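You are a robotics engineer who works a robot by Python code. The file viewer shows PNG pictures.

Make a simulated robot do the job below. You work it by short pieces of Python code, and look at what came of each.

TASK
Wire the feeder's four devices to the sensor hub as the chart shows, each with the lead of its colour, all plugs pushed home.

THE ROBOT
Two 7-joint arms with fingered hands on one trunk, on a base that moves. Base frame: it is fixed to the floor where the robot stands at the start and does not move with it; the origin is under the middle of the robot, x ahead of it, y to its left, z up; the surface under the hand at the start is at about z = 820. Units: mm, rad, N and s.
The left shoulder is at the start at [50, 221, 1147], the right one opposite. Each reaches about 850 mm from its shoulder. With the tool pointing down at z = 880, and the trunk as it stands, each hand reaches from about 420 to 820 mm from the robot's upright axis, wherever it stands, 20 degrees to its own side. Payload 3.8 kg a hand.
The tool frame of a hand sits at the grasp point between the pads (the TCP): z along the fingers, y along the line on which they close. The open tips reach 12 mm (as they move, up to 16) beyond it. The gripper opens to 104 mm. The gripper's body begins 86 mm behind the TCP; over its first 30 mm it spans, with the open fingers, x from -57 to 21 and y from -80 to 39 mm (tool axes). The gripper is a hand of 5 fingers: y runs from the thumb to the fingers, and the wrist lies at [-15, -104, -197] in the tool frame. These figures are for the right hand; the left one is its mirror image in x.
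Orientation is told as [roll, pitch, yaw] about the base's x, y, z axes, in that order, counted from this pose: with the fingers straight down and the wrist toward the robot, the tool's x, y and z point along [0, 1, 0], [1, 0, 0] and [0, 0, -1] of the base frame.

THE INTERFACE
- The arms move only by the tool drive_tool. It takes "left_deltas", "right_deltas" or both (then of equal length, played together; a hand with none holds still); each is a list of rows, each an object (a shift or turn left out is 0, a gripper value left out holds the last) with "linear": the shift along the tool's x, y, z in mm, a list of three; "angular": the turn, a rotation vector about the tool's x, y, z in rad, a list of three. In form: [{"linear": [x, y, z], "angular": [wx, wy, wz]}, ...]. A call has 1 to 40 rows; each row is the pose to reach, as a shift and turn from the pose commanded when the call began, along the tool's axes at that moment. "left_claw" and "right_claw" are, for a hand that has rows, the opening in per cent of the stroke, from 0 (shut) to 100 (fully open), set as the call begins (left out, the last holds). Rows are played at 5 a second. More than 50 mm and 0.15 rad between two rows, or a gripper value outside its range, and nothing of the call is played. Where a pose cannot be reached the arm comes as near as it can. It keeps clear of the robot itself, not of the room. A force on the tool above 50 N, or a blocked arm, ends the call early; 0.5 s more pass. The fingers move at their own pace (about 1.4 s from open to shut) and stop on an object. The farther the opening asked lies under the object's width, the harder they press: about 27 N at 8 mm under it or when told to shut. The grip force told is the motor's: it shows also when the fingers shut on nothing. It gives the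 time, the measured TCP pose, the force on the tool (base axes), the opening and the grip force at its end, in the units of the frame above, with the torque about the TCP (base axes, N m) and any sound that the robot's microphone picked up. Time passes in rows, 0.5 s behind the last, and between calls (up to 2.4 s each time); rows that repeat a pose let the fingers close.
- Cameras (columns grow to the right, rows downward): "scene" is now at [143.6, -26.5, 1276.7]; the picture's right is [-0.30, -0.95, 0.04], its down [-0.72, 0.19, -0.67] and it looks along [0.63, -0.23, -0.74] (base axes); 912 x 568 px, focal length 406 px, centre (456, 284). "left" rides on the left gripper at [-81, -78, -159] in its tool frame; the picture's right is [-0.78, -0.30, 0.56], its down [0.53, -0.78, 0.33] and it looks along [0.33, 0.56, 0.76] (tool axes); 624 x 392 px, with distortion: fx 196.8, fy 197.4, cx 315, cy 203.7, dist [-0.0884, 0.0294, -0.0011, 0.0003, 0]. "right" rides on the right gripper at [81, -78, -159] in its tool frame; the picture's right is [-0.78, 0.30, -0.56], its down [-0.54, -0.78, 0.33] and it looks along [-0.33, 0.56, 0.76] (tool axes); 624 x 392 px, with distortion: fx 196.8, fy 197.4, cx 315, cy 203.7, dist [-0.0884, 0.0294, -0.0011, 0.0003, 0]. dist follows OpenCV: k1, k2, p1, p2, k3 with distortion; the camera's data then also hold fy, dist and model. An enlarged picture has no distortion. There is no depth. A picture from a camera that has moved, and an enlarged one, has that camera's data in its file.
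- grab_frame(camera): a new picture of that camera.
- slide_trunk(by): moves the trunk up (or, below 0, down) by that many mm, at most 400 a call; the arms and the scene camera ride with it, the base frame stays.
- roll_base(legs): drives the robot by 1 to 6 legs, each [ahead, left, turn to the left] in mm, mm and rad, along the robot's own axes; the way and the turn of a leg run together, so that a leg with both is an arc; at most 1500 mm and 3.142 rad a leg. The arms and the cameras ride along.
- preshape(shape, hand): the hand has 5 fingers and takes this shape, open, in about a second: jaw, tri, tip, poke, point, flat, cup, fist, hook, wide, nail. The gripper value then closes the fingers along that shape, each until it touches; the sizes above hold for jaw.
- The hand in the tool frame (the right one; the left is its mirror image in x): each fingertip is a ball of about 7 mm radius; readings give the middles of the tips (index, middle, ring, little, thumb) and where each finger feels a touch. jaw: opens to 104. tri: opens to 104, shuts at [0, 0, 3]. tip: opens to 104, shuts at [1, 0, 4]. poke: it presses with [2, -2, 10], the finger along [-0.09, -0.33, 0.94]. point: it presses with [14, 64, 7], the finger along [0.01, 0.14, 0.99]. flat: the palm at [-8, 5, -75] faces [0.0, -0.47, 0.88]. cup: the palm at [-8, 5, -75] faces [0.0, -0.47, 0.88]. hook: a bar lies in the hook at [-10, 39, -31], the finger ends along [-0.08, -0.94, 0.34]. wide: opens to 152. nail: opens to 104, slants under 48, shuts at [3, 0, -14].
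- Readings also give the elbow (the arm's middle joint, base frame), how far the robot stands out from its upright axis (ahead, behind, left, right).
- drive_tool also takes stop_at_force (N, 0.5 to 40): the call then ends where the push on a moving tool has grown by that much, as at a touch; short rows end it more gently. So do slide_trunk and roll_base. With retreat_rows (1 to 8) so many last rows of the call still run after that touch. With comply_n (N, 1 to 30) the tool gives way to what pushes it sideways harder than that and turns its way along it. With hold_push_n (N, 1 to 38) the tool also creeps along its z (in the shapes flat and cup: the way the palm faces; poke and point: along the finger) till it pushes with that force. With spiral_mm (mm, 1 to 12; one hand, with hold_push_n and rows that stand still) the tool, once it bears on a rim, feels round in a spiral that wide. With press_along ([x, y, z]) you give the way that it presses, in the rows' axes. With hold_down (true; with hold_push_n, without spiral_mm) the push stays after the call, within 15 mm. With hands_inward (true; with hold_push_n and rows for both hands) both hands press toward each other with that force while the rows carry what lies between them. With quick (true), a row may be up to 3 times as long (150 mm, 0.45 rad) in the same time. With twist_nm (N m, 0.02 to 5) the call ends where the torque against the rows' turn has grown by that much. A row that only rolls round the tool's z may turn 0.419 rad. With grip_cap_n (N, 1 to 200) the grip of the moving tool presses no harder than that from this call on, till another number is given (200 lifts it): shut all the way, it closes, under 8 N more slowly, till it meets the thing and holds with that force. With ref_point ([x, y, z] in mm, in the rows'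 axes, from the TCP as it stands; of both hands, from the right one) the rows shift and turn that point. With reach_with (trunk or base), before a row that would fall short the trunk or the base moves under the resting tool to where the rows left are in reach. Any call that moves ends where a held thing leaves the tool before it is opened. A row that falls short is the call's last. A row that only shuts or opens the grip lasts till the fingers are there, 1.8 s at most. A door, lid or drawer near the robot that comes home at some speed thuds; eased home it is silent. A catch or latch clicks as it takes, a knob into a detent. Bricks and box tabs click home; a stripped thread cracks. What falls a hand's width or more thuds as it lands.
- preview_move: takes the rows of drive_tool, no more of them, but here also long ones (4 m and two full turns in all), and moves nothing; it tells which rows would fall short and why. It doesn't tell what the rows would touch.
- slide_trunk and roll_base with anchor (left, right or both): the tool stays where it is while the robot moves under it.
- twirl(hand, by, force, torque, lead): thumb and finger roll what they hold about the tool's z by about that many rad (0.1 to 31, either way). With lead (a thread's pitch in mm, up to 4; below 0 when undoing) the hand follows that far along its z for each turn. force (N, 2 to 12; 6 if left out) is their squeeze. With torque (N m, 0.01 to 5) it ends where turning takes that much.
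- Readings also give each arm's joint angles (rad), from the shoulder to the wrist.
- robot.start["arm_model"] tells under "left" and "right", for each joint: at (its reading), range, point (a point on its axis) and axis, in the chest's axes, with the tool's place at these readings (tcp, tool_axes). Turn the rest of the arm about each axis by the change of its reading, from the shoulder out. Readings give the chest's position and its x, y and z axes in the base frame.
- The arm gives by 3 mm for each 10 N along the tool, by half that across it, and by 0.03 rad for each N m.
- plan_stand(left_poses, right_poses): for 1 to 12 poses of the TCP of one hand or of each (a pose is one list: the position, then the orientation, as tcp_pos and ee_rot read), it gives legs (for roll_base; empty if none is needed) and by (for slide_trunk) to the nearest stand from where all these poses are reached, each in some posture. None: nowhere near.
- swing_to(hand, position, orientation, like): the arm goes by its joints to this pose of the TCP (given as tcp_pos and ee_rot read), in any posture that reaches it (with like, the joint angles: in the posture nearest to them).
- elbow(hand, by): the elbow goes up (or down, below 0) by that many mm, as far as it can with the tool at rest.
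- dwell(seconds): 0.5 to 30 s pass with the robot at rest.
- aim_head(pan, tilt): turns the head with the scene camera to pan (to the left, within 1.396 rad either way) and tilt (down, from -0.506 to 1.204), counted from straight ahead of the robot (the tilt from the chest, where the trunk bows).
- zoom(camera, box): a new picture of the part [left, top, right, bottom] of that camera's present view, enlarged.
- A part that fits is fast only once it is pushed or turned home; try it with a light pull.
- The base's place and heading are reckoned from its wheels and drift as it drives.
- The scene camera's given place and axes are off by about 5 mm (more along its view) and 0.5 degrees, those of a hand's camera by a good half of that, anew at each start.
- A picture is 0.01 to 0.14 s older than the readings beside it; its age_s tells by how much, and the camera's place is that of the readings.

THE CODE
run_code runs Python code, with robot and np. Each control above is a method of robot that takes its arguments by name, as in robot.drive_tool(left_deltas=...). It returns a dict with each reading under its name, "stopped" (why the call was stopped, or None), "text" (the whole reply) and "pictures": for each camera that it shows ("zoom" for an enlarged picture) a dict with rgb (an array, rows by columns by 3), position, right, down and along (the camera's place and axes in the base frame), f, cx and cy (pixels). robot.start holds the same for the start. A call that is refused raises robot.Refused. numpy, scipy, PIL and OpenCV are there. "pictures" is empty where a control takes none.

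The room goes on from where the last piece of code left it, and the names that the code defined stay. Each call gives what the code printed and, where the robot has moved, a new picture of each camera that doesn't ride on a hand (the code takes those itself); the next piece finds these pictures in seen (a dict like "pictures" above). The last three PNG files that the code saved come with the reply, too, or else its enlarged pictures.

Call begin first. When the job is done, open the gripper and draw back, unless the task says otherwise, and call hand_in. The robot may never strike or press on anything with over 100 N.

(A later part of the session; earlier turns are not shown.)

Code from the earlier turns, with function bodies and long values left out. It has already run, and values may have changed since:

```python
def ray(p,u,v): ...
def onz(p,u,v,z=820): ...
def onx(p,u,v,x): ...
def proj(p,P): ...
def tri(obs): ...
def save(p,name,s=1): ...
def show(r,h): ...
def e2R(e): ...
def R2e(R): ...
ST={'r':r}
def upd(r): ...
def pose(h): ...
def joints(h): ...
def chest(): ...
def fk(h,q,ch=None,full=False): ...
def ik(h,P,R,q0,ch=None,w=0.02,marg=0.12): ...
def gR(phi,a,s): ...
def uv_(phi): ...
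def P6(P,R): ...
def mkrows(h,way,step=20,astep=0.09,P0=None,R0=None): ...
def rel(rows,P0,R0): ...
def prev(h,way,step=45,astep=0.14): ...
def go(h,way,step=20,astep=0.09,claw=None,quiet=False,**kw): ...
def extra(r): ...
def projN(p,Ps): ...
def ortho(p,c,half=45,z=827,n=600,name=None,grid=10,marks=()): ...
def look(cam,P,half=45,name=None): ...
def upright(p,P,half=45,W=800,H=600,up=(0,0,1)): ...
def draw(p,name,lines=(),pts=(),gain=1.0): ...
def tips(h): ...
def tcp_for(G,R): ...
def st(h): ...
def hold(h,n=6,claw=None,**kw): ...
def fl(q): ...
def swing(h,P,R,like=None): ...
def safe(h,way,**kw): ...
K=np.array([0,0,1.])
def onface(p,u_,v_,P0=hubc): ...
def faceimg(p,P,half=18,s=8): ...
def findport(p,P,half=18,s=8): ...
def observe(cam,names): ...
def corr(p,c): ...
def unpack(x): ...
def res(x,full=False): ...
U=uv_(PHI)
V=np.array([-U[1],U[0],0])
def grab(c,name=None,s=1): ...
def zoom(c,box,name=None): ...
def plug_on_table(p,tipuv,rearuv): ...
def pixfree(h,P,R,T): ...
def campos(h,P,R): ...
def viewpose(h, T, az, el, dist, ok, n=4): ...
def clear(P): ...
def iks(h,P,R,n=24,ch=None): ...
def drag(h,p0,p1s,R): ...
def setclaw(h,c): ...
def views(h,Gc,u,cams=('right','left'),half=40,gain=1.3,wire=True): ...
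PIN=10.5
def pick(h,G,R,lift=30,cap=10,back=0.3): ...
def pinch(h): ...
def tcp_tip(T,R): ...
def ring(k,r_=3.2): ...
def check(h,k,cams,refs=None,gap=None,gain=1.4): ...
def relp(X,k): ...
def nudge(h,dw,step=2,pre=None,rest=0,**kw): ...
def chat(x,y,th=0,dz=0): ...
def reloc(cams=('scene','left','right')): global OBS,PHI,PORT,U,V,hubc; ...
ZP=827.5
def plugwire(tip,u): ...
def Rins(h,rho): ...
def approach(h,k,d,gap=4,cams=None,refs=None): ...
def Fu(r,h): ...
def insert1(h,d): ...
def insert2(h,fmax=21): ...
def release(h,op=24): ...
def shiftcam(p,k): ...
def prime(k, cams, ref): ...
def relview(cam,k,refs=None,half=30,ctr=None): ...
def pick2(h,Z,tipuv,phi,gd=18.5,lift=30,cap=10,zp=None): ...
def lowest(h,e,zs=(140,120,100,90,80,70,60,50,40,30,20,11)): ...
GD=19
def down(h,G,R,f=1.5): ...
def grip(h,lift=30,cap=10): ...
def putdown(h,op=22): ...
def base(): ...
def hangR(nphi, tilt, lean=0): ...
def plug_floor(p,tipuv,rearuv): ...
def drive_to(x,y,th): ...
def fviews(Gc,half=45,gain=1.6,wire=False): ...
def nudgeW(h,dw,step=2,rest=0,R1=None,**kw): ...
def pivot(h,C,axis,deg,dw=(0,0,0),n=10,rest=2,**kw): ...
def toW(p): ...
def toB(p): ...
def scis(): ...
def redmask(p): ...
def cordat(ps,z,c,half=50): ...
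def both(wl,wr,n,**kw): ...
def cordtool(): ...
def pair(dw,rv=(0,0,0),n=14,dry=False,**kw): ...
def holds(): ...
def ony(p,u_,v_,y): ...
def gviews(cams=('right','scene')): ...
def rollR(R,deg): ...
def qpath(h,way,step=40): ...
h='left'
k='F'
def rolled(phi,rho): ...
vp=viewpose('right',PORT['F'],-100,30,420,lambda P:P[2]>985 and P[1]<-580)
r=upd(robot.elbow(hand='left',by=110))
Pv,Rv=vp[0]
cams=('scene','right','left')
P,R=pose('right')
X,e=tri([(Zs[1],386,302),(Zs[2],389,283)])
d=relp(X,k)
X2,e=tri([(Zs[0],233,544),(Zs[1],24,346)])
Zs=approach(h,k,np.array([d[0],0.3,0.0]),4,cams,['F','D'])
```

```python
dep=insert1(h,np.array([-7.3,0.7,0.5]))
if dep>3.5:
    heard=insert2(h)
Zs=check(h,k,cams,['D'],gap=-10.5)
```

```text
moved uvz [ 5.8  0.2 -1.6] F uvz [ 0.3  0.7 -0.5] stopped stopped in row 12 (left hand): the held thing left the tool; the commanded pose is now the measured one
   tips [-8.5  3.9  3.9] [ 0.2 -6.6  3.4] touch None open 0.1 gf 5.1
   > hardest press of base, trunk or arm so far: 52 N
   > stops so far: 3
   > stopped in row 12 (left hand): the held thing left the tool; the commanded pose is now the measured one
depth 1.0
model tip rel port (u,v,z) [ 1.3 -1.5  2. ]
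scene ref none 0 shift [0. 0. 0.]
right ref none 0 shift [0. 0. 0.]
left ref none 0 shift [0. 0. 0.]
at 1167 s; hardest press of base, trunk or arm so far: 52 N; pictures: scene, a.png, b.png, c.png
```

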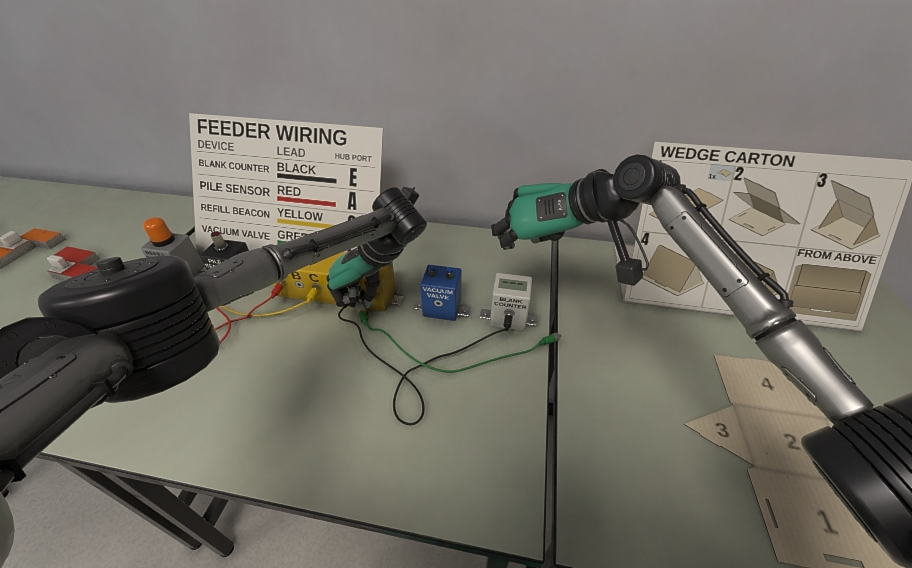

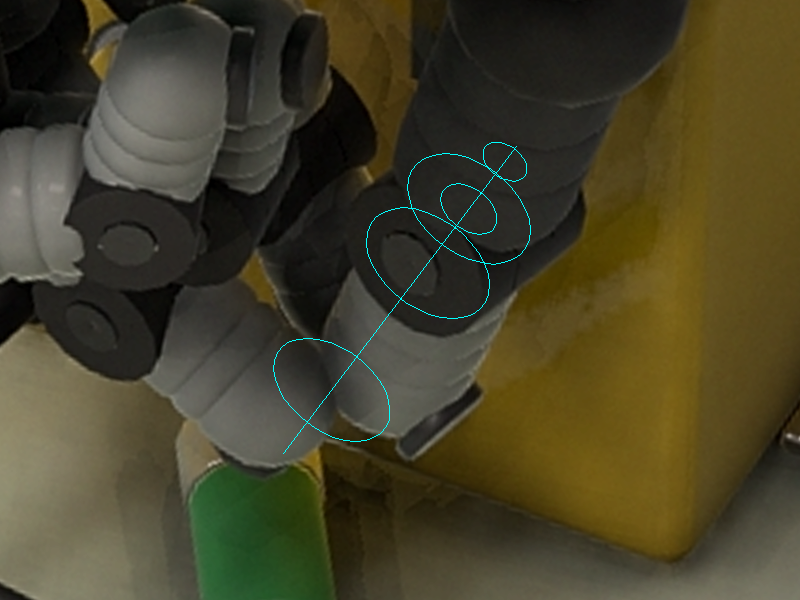

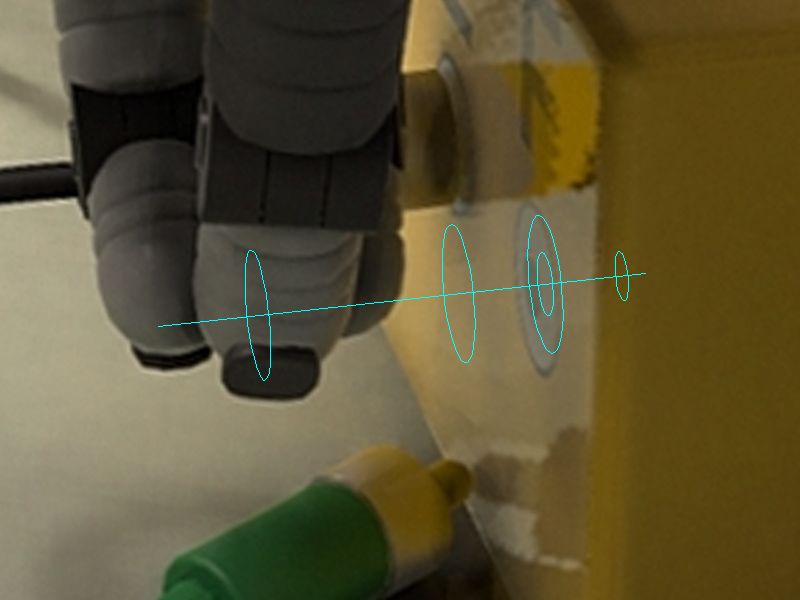

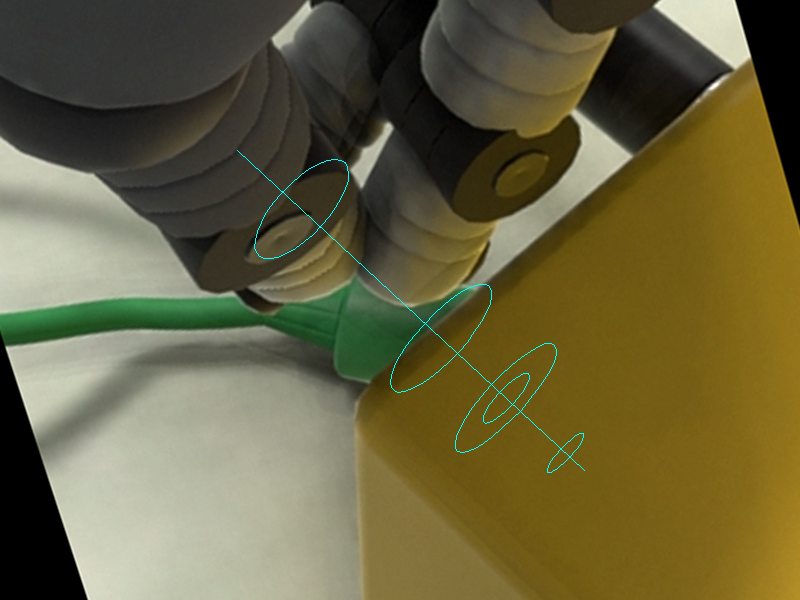

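```python
P,R=pose(h)
go(h,[(P-U*10+K*25,R),(P-U*30+K*80,R)],step=8,stop_at_force=4)
safe(h,[(np.array([560,-250,1040.]),gR(-50,0,-1))],step=20,claw=25)
p=look('scene',[620,-500,830],170,'a.png')
pa=look('scene',[645,-355,830],55,'b.png')
pb=look('scene',[620,-670,830],55,'c.png')
```

```text
left tcp [ 627.8 -340.2  953.8] rot [ 0.1  4.1 85.5] F [-0.1  0.3  0.2] M [-0.01, 0.02, 0.0] open 0.1 gf 10.3 stopped None
left tcp [ 561.3 -250.4 1038.8] rot [ 0.1  0.1 39.9] F [-0.1 -1.  -0.7] M [-0.01, 0.0, -0.01] open 25.4 gf 0.1 stopped None
   q [1.35, 1.17, -1.32, 1.98, 0.83, -1.56, 1.48] elbow [220.6, -93.1, 1224.7]
at 1174 s; hardest press of base, trunk or arm so far: 52 N; pictures: scene, a.png, b.png, c.png
```

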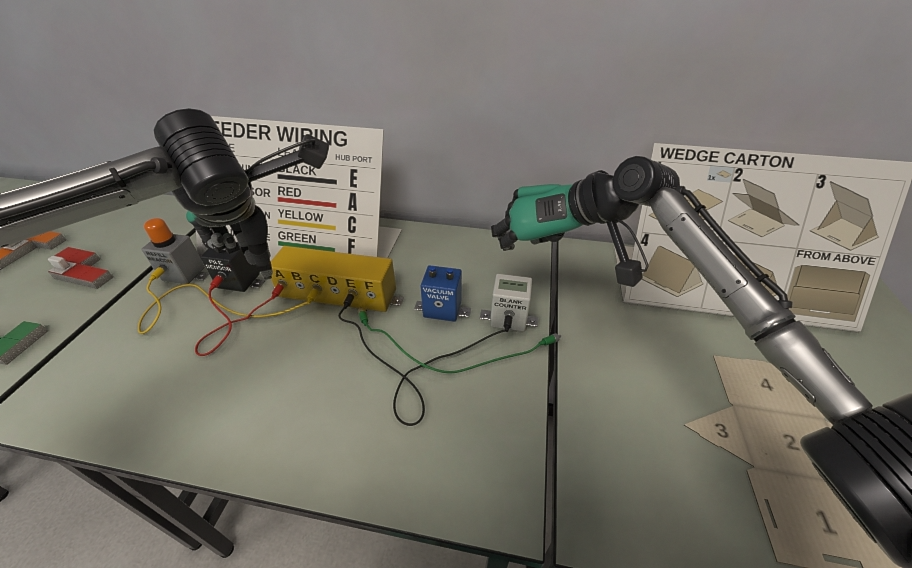

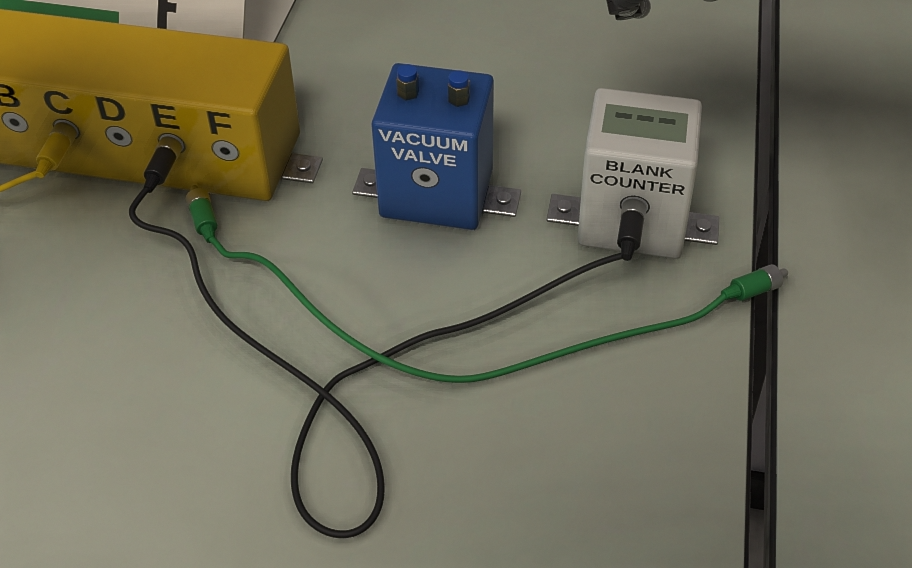

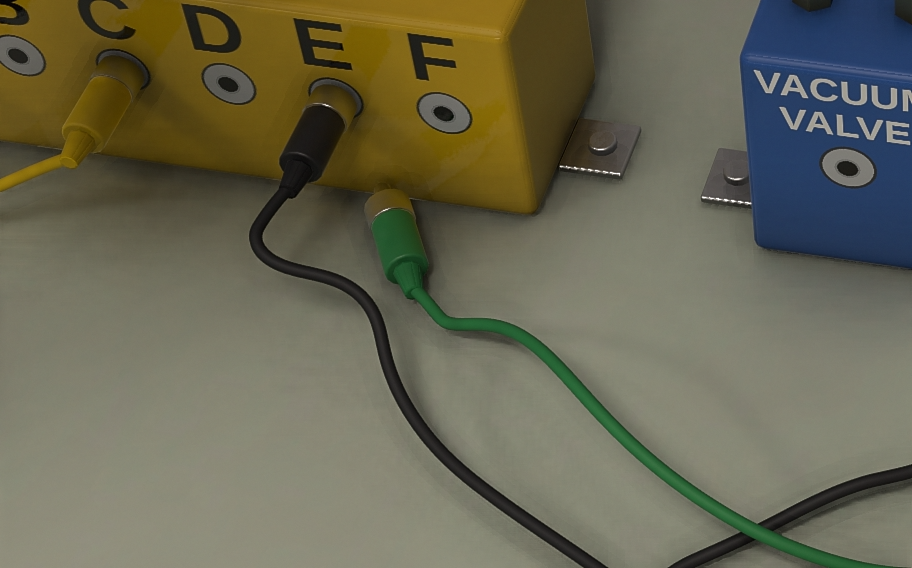

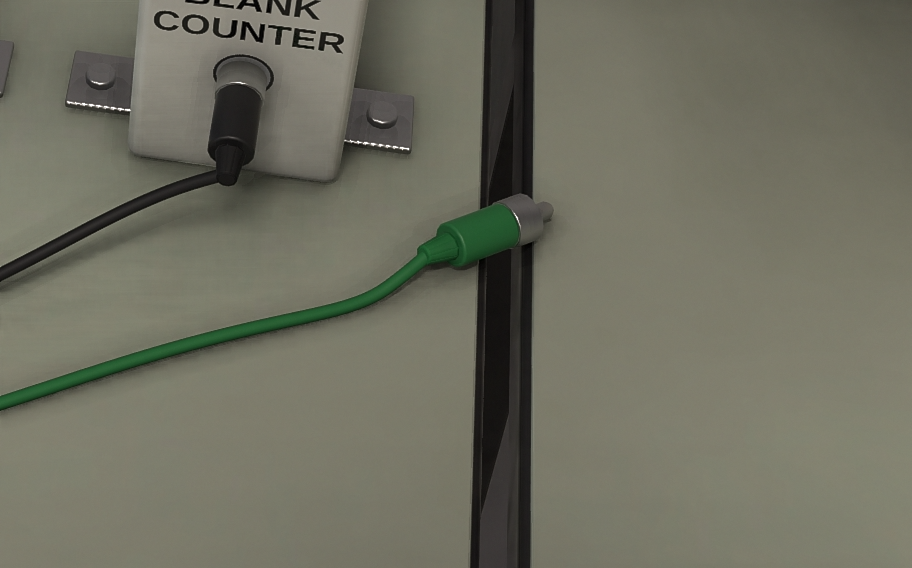

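```python
t2,u2,p2=plug_on_table(pb,(543,212),(421,256))
t1,u1,p1=plug_on_table(pa,(385,190),(414,292))
G2=t2-u2*(PIN+18.5);R2=gR(p2,0,-1)
for nm,X in (('corner bottom',onz(pb,337,181,820.5)),('bracket',onz(pb,411,150,823)),('bolt',onz(pb,382,113,826)),('black relief',onz(pb,228,180,863))):
    print(nm,X,'tool',R2.T@(X-G2))
print(G2,'P1 rel F',relp(t1,'F'))
s=iks('left',G2+K*3,R2,n=8);print([(round(a,2),fl(b)) for a,b,c in s[:2]])
B=ST['r']['robot x, y, heading'];print(B)
for y,dz in ((-640,0),(-640,-50),(-680,0),(-573,-70)):
    q,e,ea=ik('left',G2+K*3,R2,np.array([1.2,0.2,-1.5,1.0,0.8,-1.3,1.8]),chat(50,y,0,dz));print(y,dz,fl(q),round(e,1))
```

```text
tipball [ 652.  -698.1  827.5] len 43.0 phi -60.7
tipball [ 684.1 -320.9  827.5] len 47.0 phi 26.8
corner bottom [ 663.9 -637.2  820.5] tool [20.8 40.2  7. ]
bracket [ 676.9 -660.1  823. ] tool [-5.6 40.3  4.5]
bolt [ 688.9 -651.1  826. ] tool [-3.6 55.2  1.5]
black relief [ 623.7 -600.5  863. ] tool [ 72.4  23.1 -35.5]
[ 639.  -675.   827.5] P1 rel F [  0.3  26.  -36.2]
[]
[59.0, -573.0, 0.008]
-640 0 [1.21, -0.1, -1.67, 0.79, 0.63, -1.25, 1.69] 0.0
-640 -50 [1.29, -0.02, -1.64, 0.96, 0.67, -1.37, 1.68] 0.0
-680 0 [1.22, 0.06, -1.67, 0.97, 0.62, -1.27, 1.71] 0.0
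-573 -70 [1.29, -0.28, -1.58, 0.66, 0.65, -1.36, 1.62] 1.6
at 1174 s; hardest press of base, trunk or arm so far: 52 N; pictures: none, as the robot has not moved
```

```python
for uv in ((470,379),(520,368),(560,355),(600,342)): print('green',onz(p,*uv,823))
for uv in ((470,327),(520,305),(560,280)): print('black',onz(p,*uv,823))
P,R=pose('right');safe('right',[(np.array([640,-800,1030.]),R)],step=25)
Rd=gR(-80,0,-1);p0=onz(p,535,335,823);print(p0)
safe(h,[(np.array([p0[0],p0[1],930.]),Rd)],step=25,astep=0.1,claw=3)
go(h,[(np.array([p0[0],p0[1],845.]),Rd)],step=15)
go(h,[(np.array([p0[0],p0[1],826.]),Rd)],step=1.5,stop_at_force=2);st(h)
save(look('left',[p0[0],p0[1],825],60),'a.png')
```

```text
green [ 558.2 -515.8  823. ]
green [ 568.7 -543.5  823. ]
green [ 580.2 -565.8  823. ]
green [ 591.9 -588.6  823. ]
black [ 594.7 -511.7  823. ]
black [ 614.2 -539.8  823. ]
black [ 636.1 -562.7  823. ]
right tcp [ 640. -799. 1031.] rot [-40.    0.1 100. ] F [ 0.  -1.  -0.1] M [-0.06, 0.0, 0.02] open 26.4 gf 0.1 stopped None
   q [0.69, 0.78, -0.39, 1.57, 1.53, -1.22, -1.7] elbow [232.3, -992.8, 1098.7]
[ 592.9 -550.4  823. ]
left tcp [ 590.1 -551.1  930.2] rot [-0.1 -0.1 10. ] F [ 0.1 -0.6  0. ] M [0.02, -0.01, -0.04] open 2.0 gf 0.0 stopped None
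   q [1.26, 0.42, -1.51, 1.64, 0.59, -1.41, 1.46] elbow [341.8, -255.6, 1158.0]
left tcp [ 594.1 -548.6  843.9] rot [-0.1  0.  10. ] F [0.  0.6 0.2] M [-0.03, 0.0, 0.01] open 2.0 gf 0.0 stopped None
!! short 5.9 0.002 stopped in row 10 (left hand): the force on the tool changed by as much as was asked; the commanded pose now lies on the row's line, as far along as the tool got
left tcp [ 593.9 -551.5  831.7] rot [-0.1 -0.1 10. ] F [ 0.  -0.5  1.2] M [0.0, -0.02, 0.0] open 2.4 gf 0.1 stopped stopped in row 10 (left hand): the force on the tool changed by as much as was asked; the commanded pose now lies on the row's line, as far along as the tool got
   tips [-7.8  8.3  3.9] [ -0.1 -10.1   2.7] touch None open 2.4 gf 0.1
at 1183 s; hardest press of base, trunk or arm so far: 52 N; pictures: scene, a.png
```

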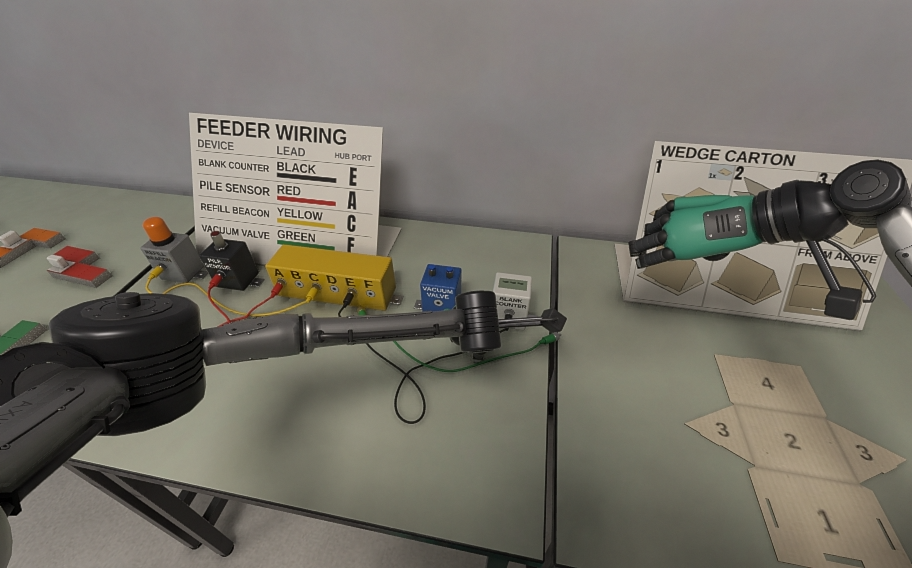

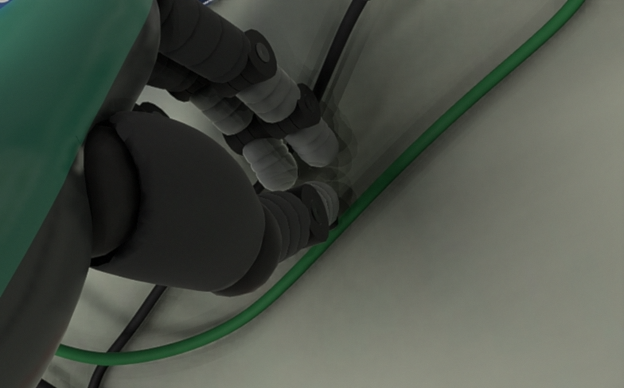

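```python
P,R=pose(h)
r=go(h,[(np.array([495,-545,P[2]]),Rd)],step=5,stop_at_force=8);print(r.get('heard'))
save(grab('left'),'a.png',1.5);p=look('scene',[580,-500,830],190,'b.png');save(look('right',[580,-520,830],190),'c.png')
```

```text
left tcp [ 496.4 -544.8  834.4] rot [-0.1 -0.1 10. ] F [-0.3 -0.9  0.5] M [-0.01, 0.02, -0.01] open 2.6 gf 0.2 stopped None
None
at 1188 s; hardest press of base, trunk or arm so far: 52 N; pictures: scene, a.png, b.png, c.png
```

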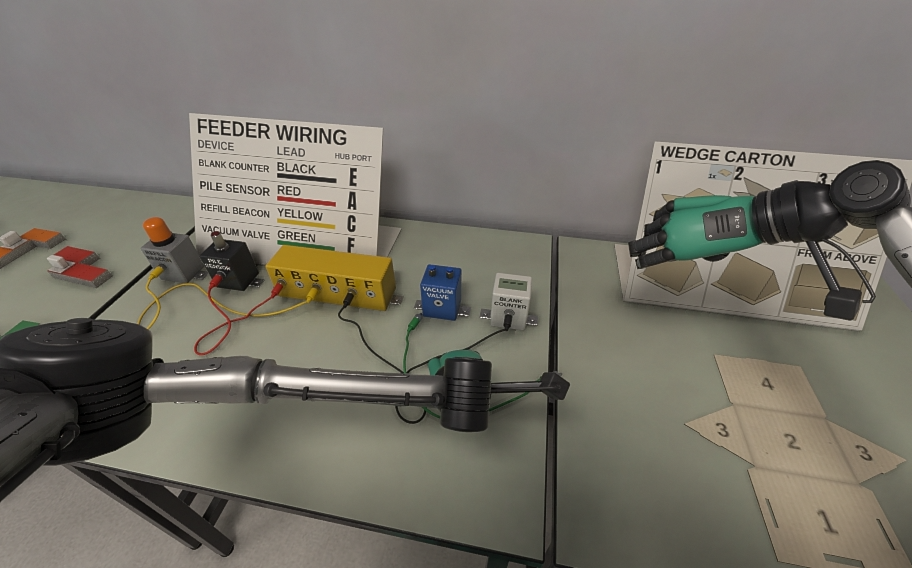

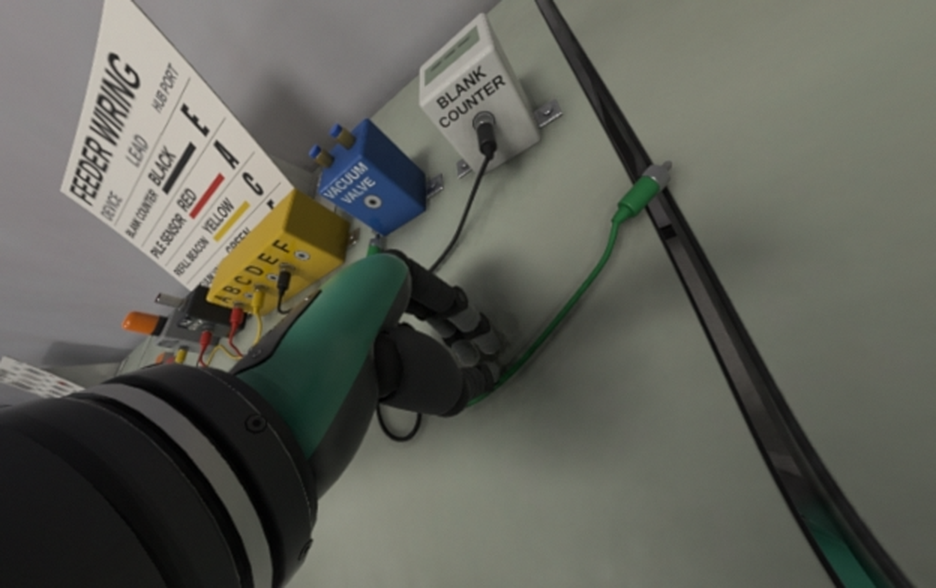

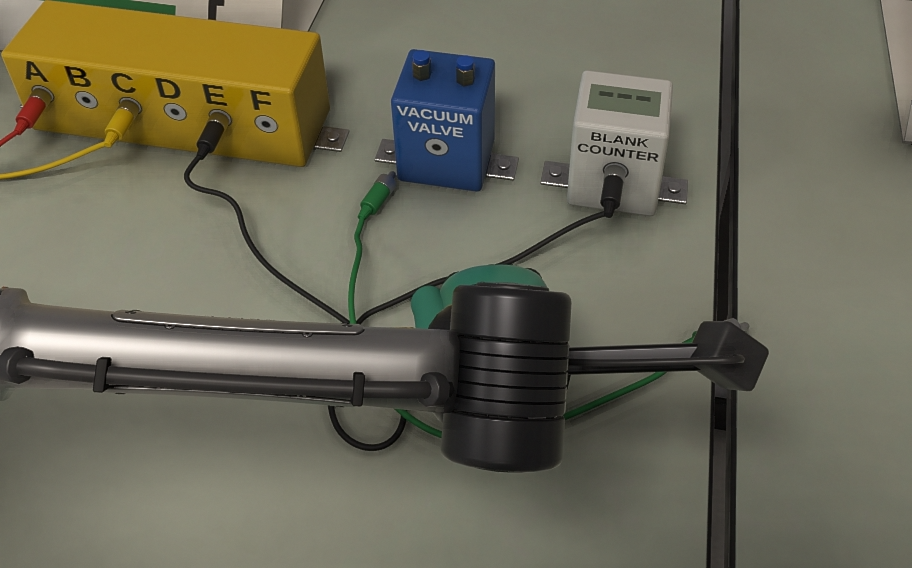

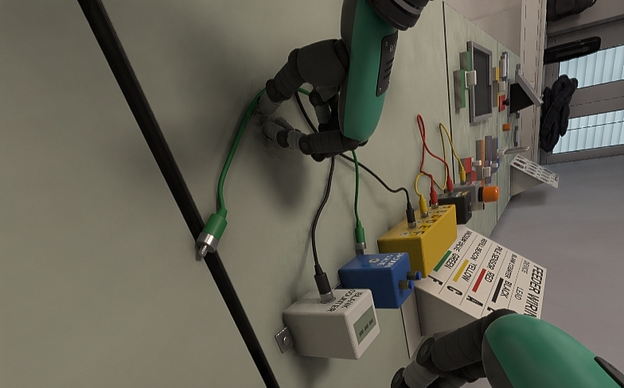

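```python
r=go(h,[(np.array([442,-528,P[2]+0.5]),Rd)],step=4,stop_at_force=8);print(r.get('heard'))
r=go(h,[(np.array([460,-540,P[2]+2]),Rd)],step=4,stop_at_force=8)
save(grab('left'),'a.png',1.5);save(look('right',[540,-520,830],190),'c.png')
```

```text
left tcp [ 439.9 -528.   832.7] rot [-0.1  0.2 10. ] F [2.3 0.  3. ] M [0.0, 0.03, 0.02] open 2.6 gf 0.1 stopped None
None
left tcp [ 459.8 -539.2  833.7] rot [-0.1  0.3 10. ] F [ 0.2 -0.3  1.5] M [-0.02, -0.01, 0.02] open 2.1 gf 0.1 stopped None
at 1193 s; hardest press of base, trunk or arm so far: 52 N; pictures: scene, a.png, c.png
```

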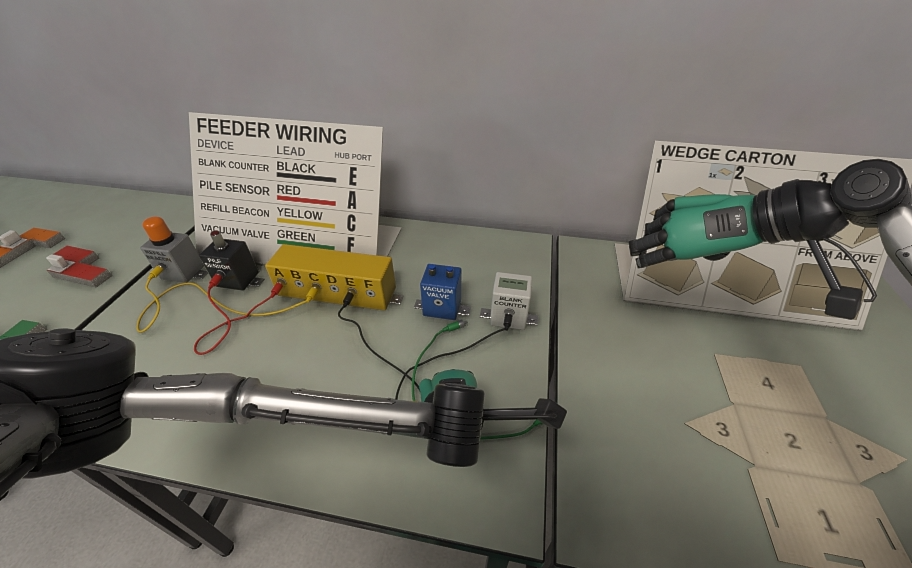

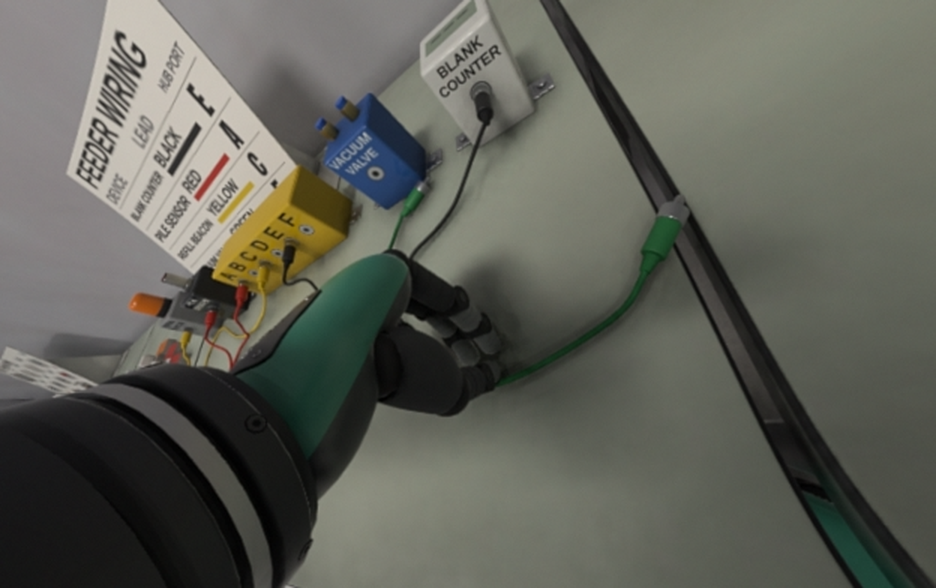

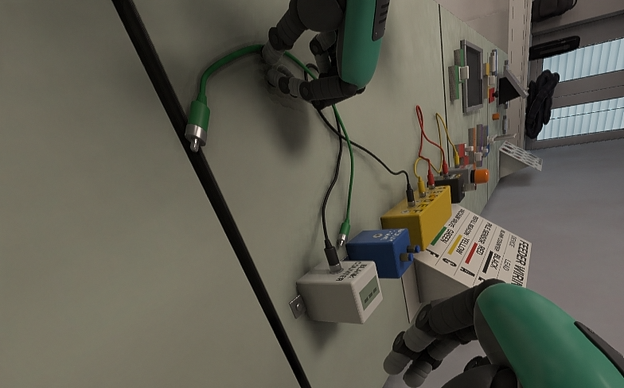

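```python
P,R=pose(h);r=go(h,[(P+[3,0,13],Rd)],step=2,stop_at_force=4)
Z=upright(look('right',P,50),P,40);draw(Z,'a.png',(),(),1.8)
Z=upright(look('left',P,50),P,40);draw(Z,'b.png',(),(),1.8)
```

```text
left tcp [ 464.6 -538.8  845.4] rot [ 0.3 -0.1  9.9] F [-0.2  0.   0.3] M [0.02, -0.02, -0.03] open 3.7 gf 0.1 stopped None
at 1196 s; hardest press of base, trunk or arm so far: 52 N; pictures: scene, a.png, b.png
```

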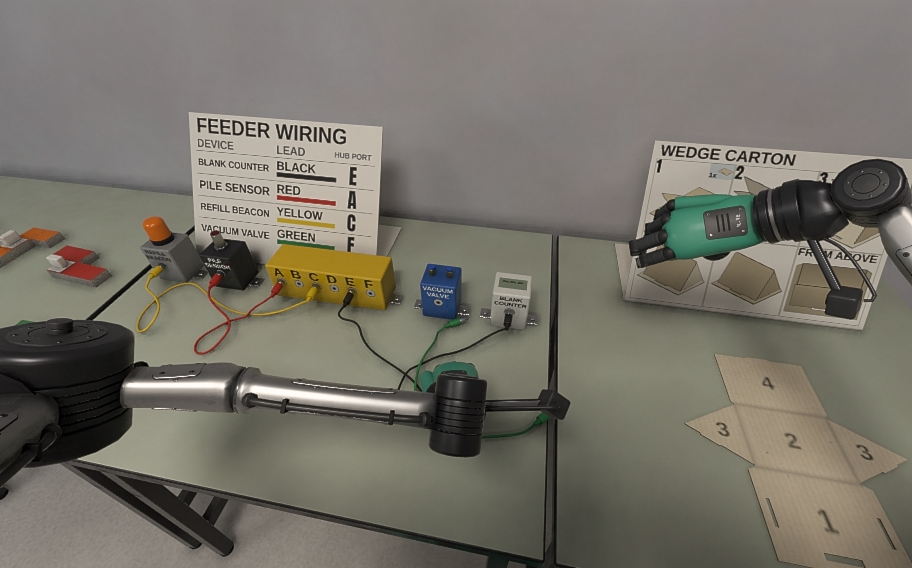

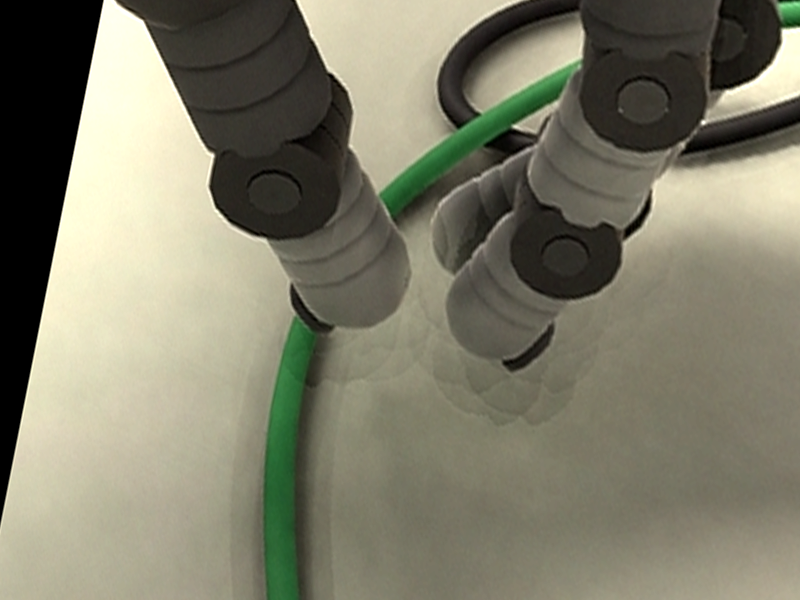

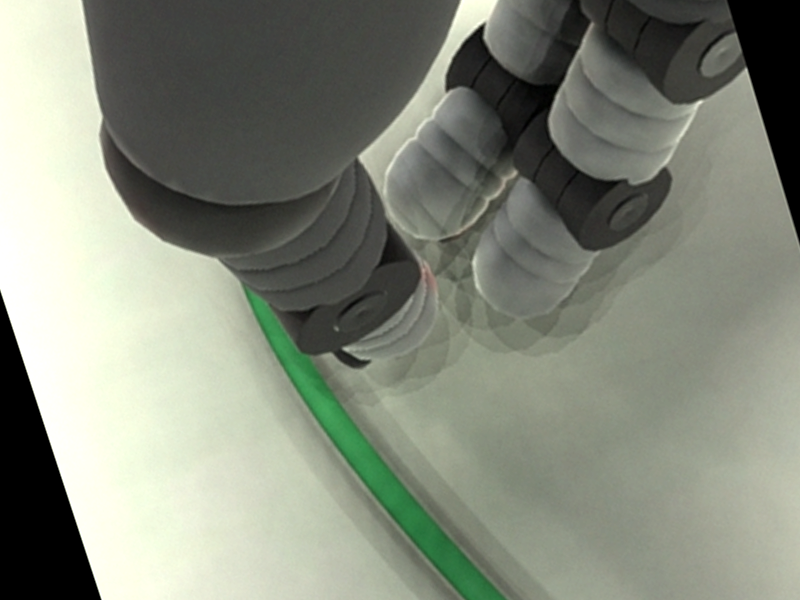

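```python
P,R=pose(h)
safe(h,[(P+K*80,Rd),(np.array([520,-300,1040.]),gR(-60,0,-1))],step=20,claw=23)
p=look('scene',[560,-570,830],150,'a.png')
pa=look('scene',[645,-495,830],55,'b.png')
pb=look('scene',[520,-665,830],55,'c.png')
```

```text
left tcp [ 519.8 -301.2 1040.6] rot [-0.1  0.1 30.1] F [-0.1 -0.8  0.1] M [0.0, 0.0, 0.03] open 22.9 gf 0.0 stopped None
   q [1.3, 1.2, -1.28, 2.19, 0.83, -1.57, 1.47] elbow [211.0, -88.5, 1221.8]
at 1200 s; hardest press of base, trunk or arm so far: 52 N; pictures: scene, a.png, b.png, c.png
```

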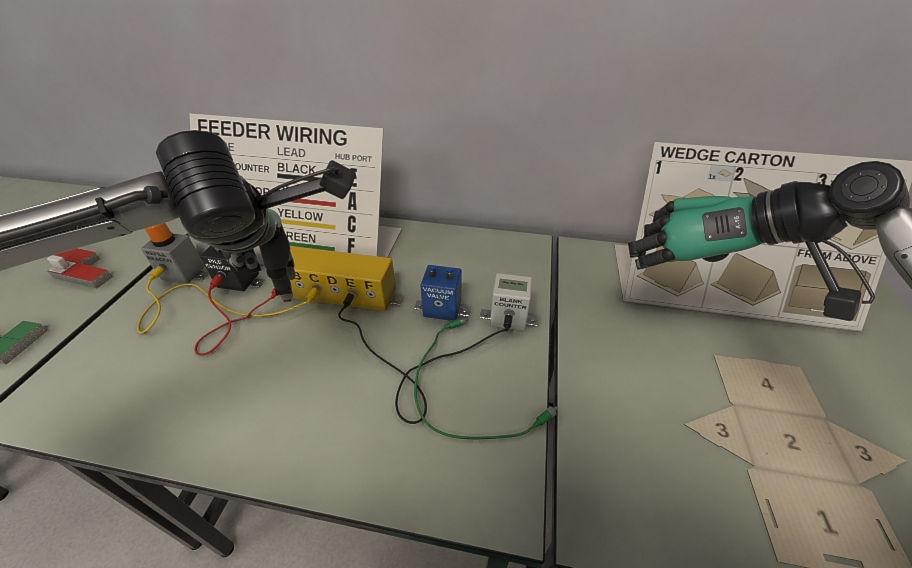

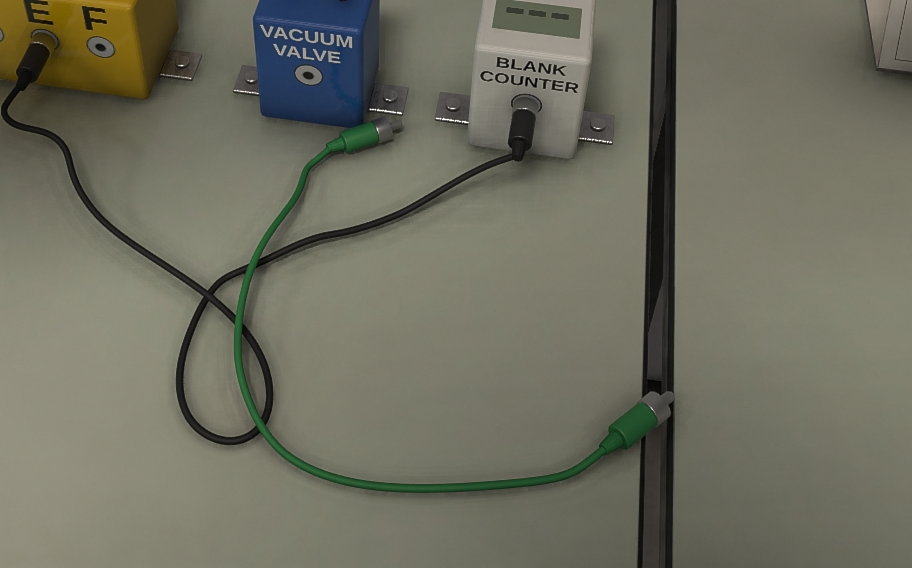

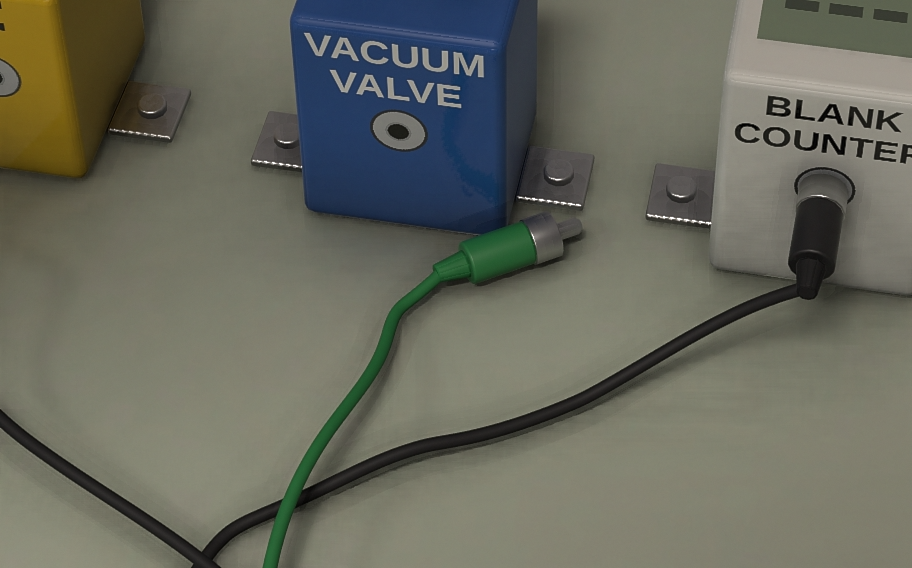

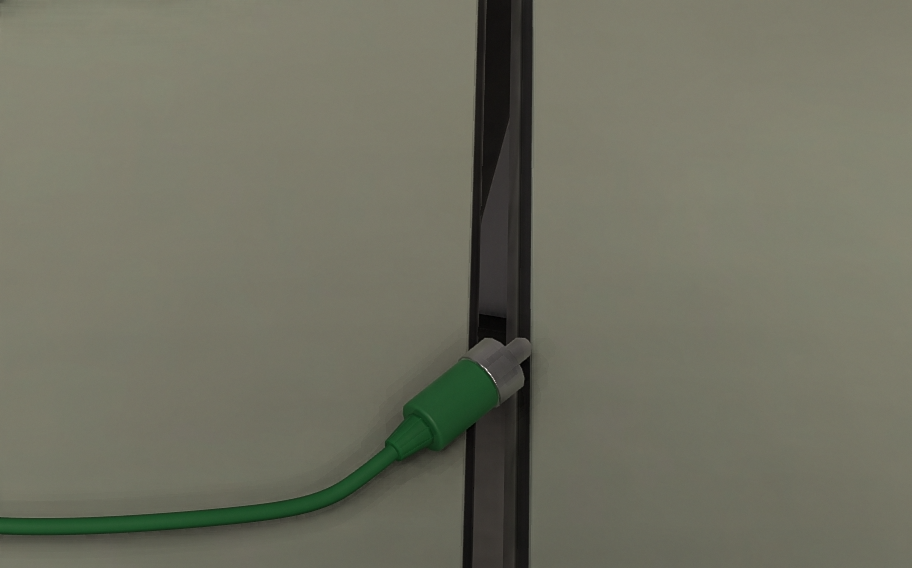

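```python
t2,u2,p2=plug_on_table(pb,(522,347),(393,451));G2=t2-u2*(PIN+GD)
safe('right',[(np.array([600,-930,1020.]),pose('right')[1]),(np.array([620,-960,960.]),gR(165,0,1))],step=25)
R2=gR(p2,0,-1)
way=[(np.array([520,-560,980.]),gR(-55,0,-1)),(G2+K*80,R2)];qpath(h,way+[(G2+K*3,R2)],120)
safe(h,way,step=20)
ps=[upright(look(c,G2,50),G2,38) for c in ('left','right','scene')]
for Z,n in zip(ps,'abc'): draw(Z,n+'.png',plugwire(t2,u2),(),1.5)
```

```text
tipball [ 504.9 -681.1  827.5] len 47.2 phi -46.4
right tcp [ 620.1 -960.7  959.7] rot [ 0.   0.  75.1] F [ 0.8  0.3 -0.2] M [-0.02, 0.0, 0.01] open 26.4 gf 0.1 stopped None
   q [1.04, 0.72, -0.52, 0.77, 1.46, -1.61, -1.48] elbow [292.4, -973.3, 1147.6]
[ 520. -388. 1020.] [1.29, 0.92, -1.34, 2.14, 0.75, -1.74, 1.66] margin 0.27 j 6 0.0
[ 520. -474. 1000.] [1.28, 0.62, -1.4, 2.01, 0.69, -1.86, 1.81] margin 0.15 j 6 0.0
[ 520. -560.  980.] [1.27, 0.32, -1.45, 1.79, 0.65, -1.91, 1.91] margin 0.09 j 6 0.0
[ 503. -611.  944.] [1.21, 0.14, -1.5, 1.63, 0.6, -1.94, 2.04] margin 0.06 j 6 0.0
[ 486. -662.  908.] [1.15, -0.06, -1.54, 1.42, 0.56, -1.94, 2.14] margin 0.07 j 6 0.0
[ 486. -662.  830.] [1.05, -0.1, -1.63, 1.25, 0.5, -1.78, 2.16] margin 0.23 j 6 0.0
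left tcp [ 484.2 -663.2  907. ] rot [ 0.3 -0.2 43.7] F [-0.6  0.7 -0.3] M [-0.01, -0.01, 0.01] open 22.9 gf 0.1 stopped None
   q [1.2, -0.07, -1.6, 1.42, 0.64, -1.92, 2.18] elbow [347.8, -401.1, 1135.3]
at 1209 s; hardest press of base, trunk or arm so far: 52 N; pictures: scene, a.png, b.png, c.png
```

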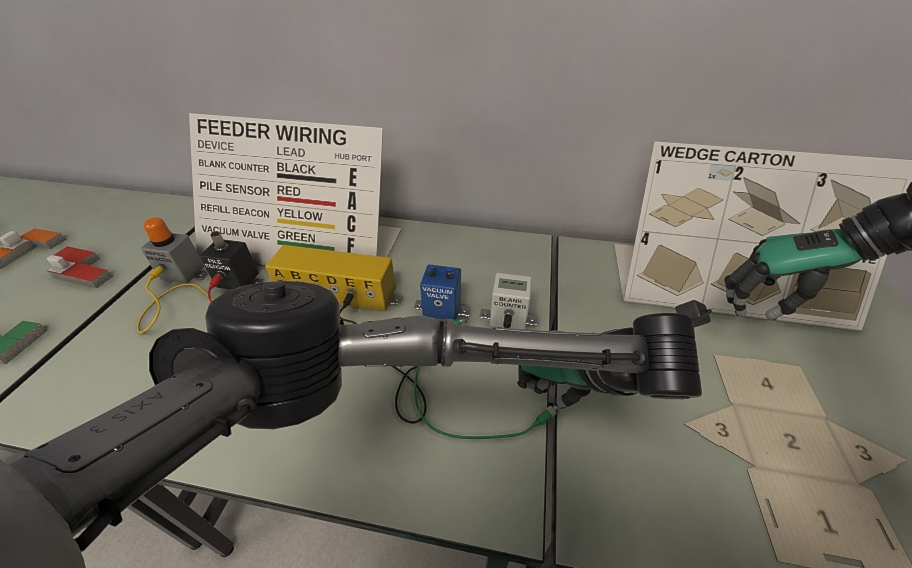

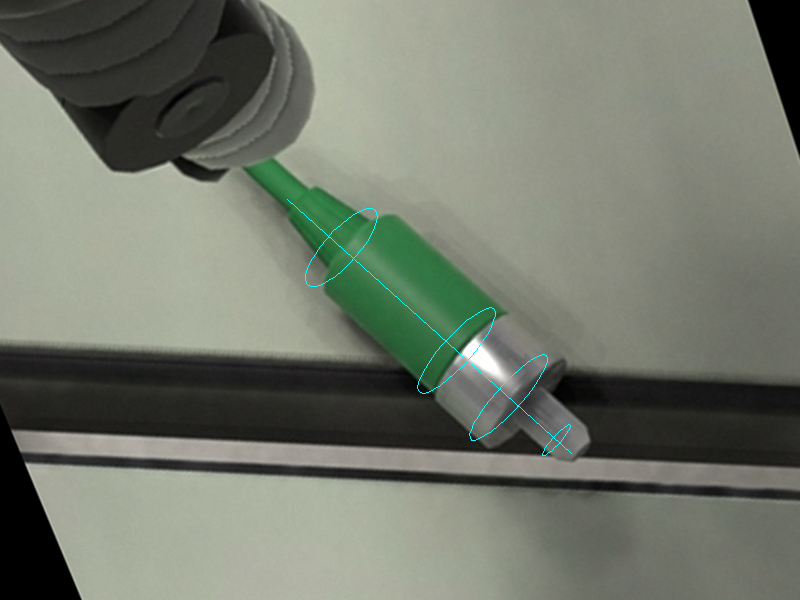

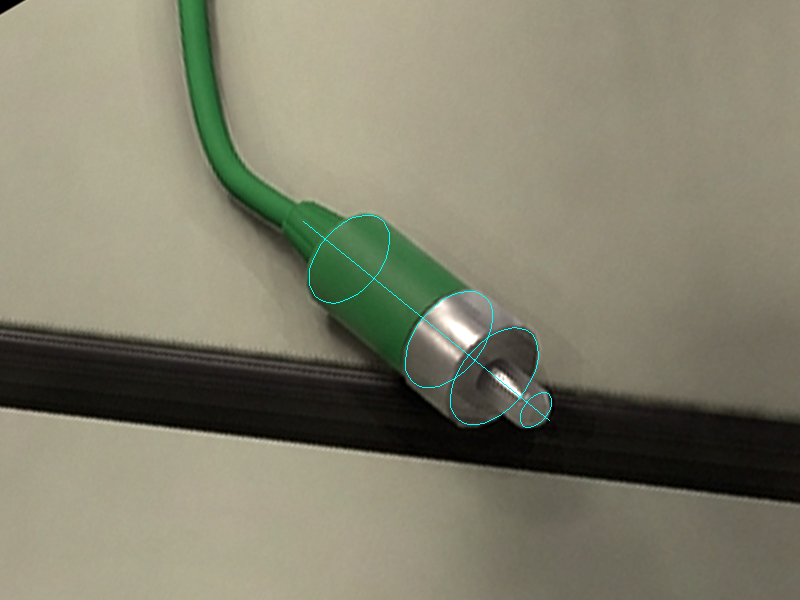

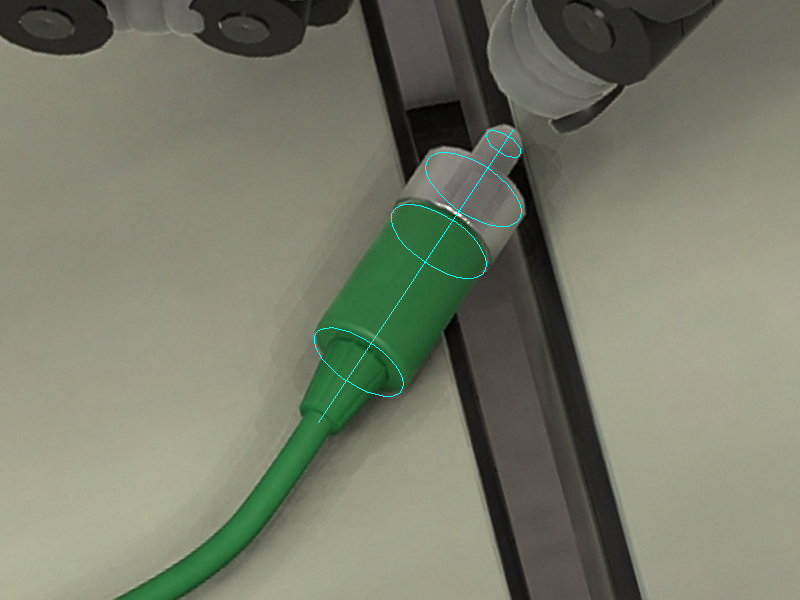

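```python
A_,e=tri([(ps[0],568,440),(ps[1],533,406),(ps[2],503,144)]);B_,e2=tri([(ps[0],300,200),(ps[1],298,215),(ps[2],321,418)])
d=(A_-B_)/np.linalg.norm(A_-B_);phi=np.degrees(np.arctan2(d[1],d[0]));print(A_,B_,e,e2,phi,np.degrees(np.arcsin(d[2])))
u=uv_(phi);G=A_-u*26;G[2]=ZP;R2=gR(phi,0,-1)
go(h,[(tcp_for(G,R2)+K*20,R2)],step=8,stop_at_force=3);hold(h,3)
ps=[upright(look(c,G,55),G,42) for c in ('left','right','scene')]
for Z,n in zip(ps,'abc'): draw(Z,n+'.png',plugwire(A_+u*2.5,u),tips(h)[[0,1,4]],1.5)
```

```text
[ 505.2 -681.   827.8] [ 472.5 -647.1  828.4] [1.1, 0.8, 0.4] [1.3, 1.0, 0.3] -46.03838247777739 -0.7574161595051913
left tcp [ 487.8 -660.1  849.3] rot [-0.1  0.2 43.7] F [ 1.1  0.6 -0.6] M [-0.02, 0.01, -0.03] open 22.9 gf 0.0 stopped None
at 1212 s; hardest press of base, trunk or arm so far: 52 N; pictures: scene, a.png, b.png, c.png
```

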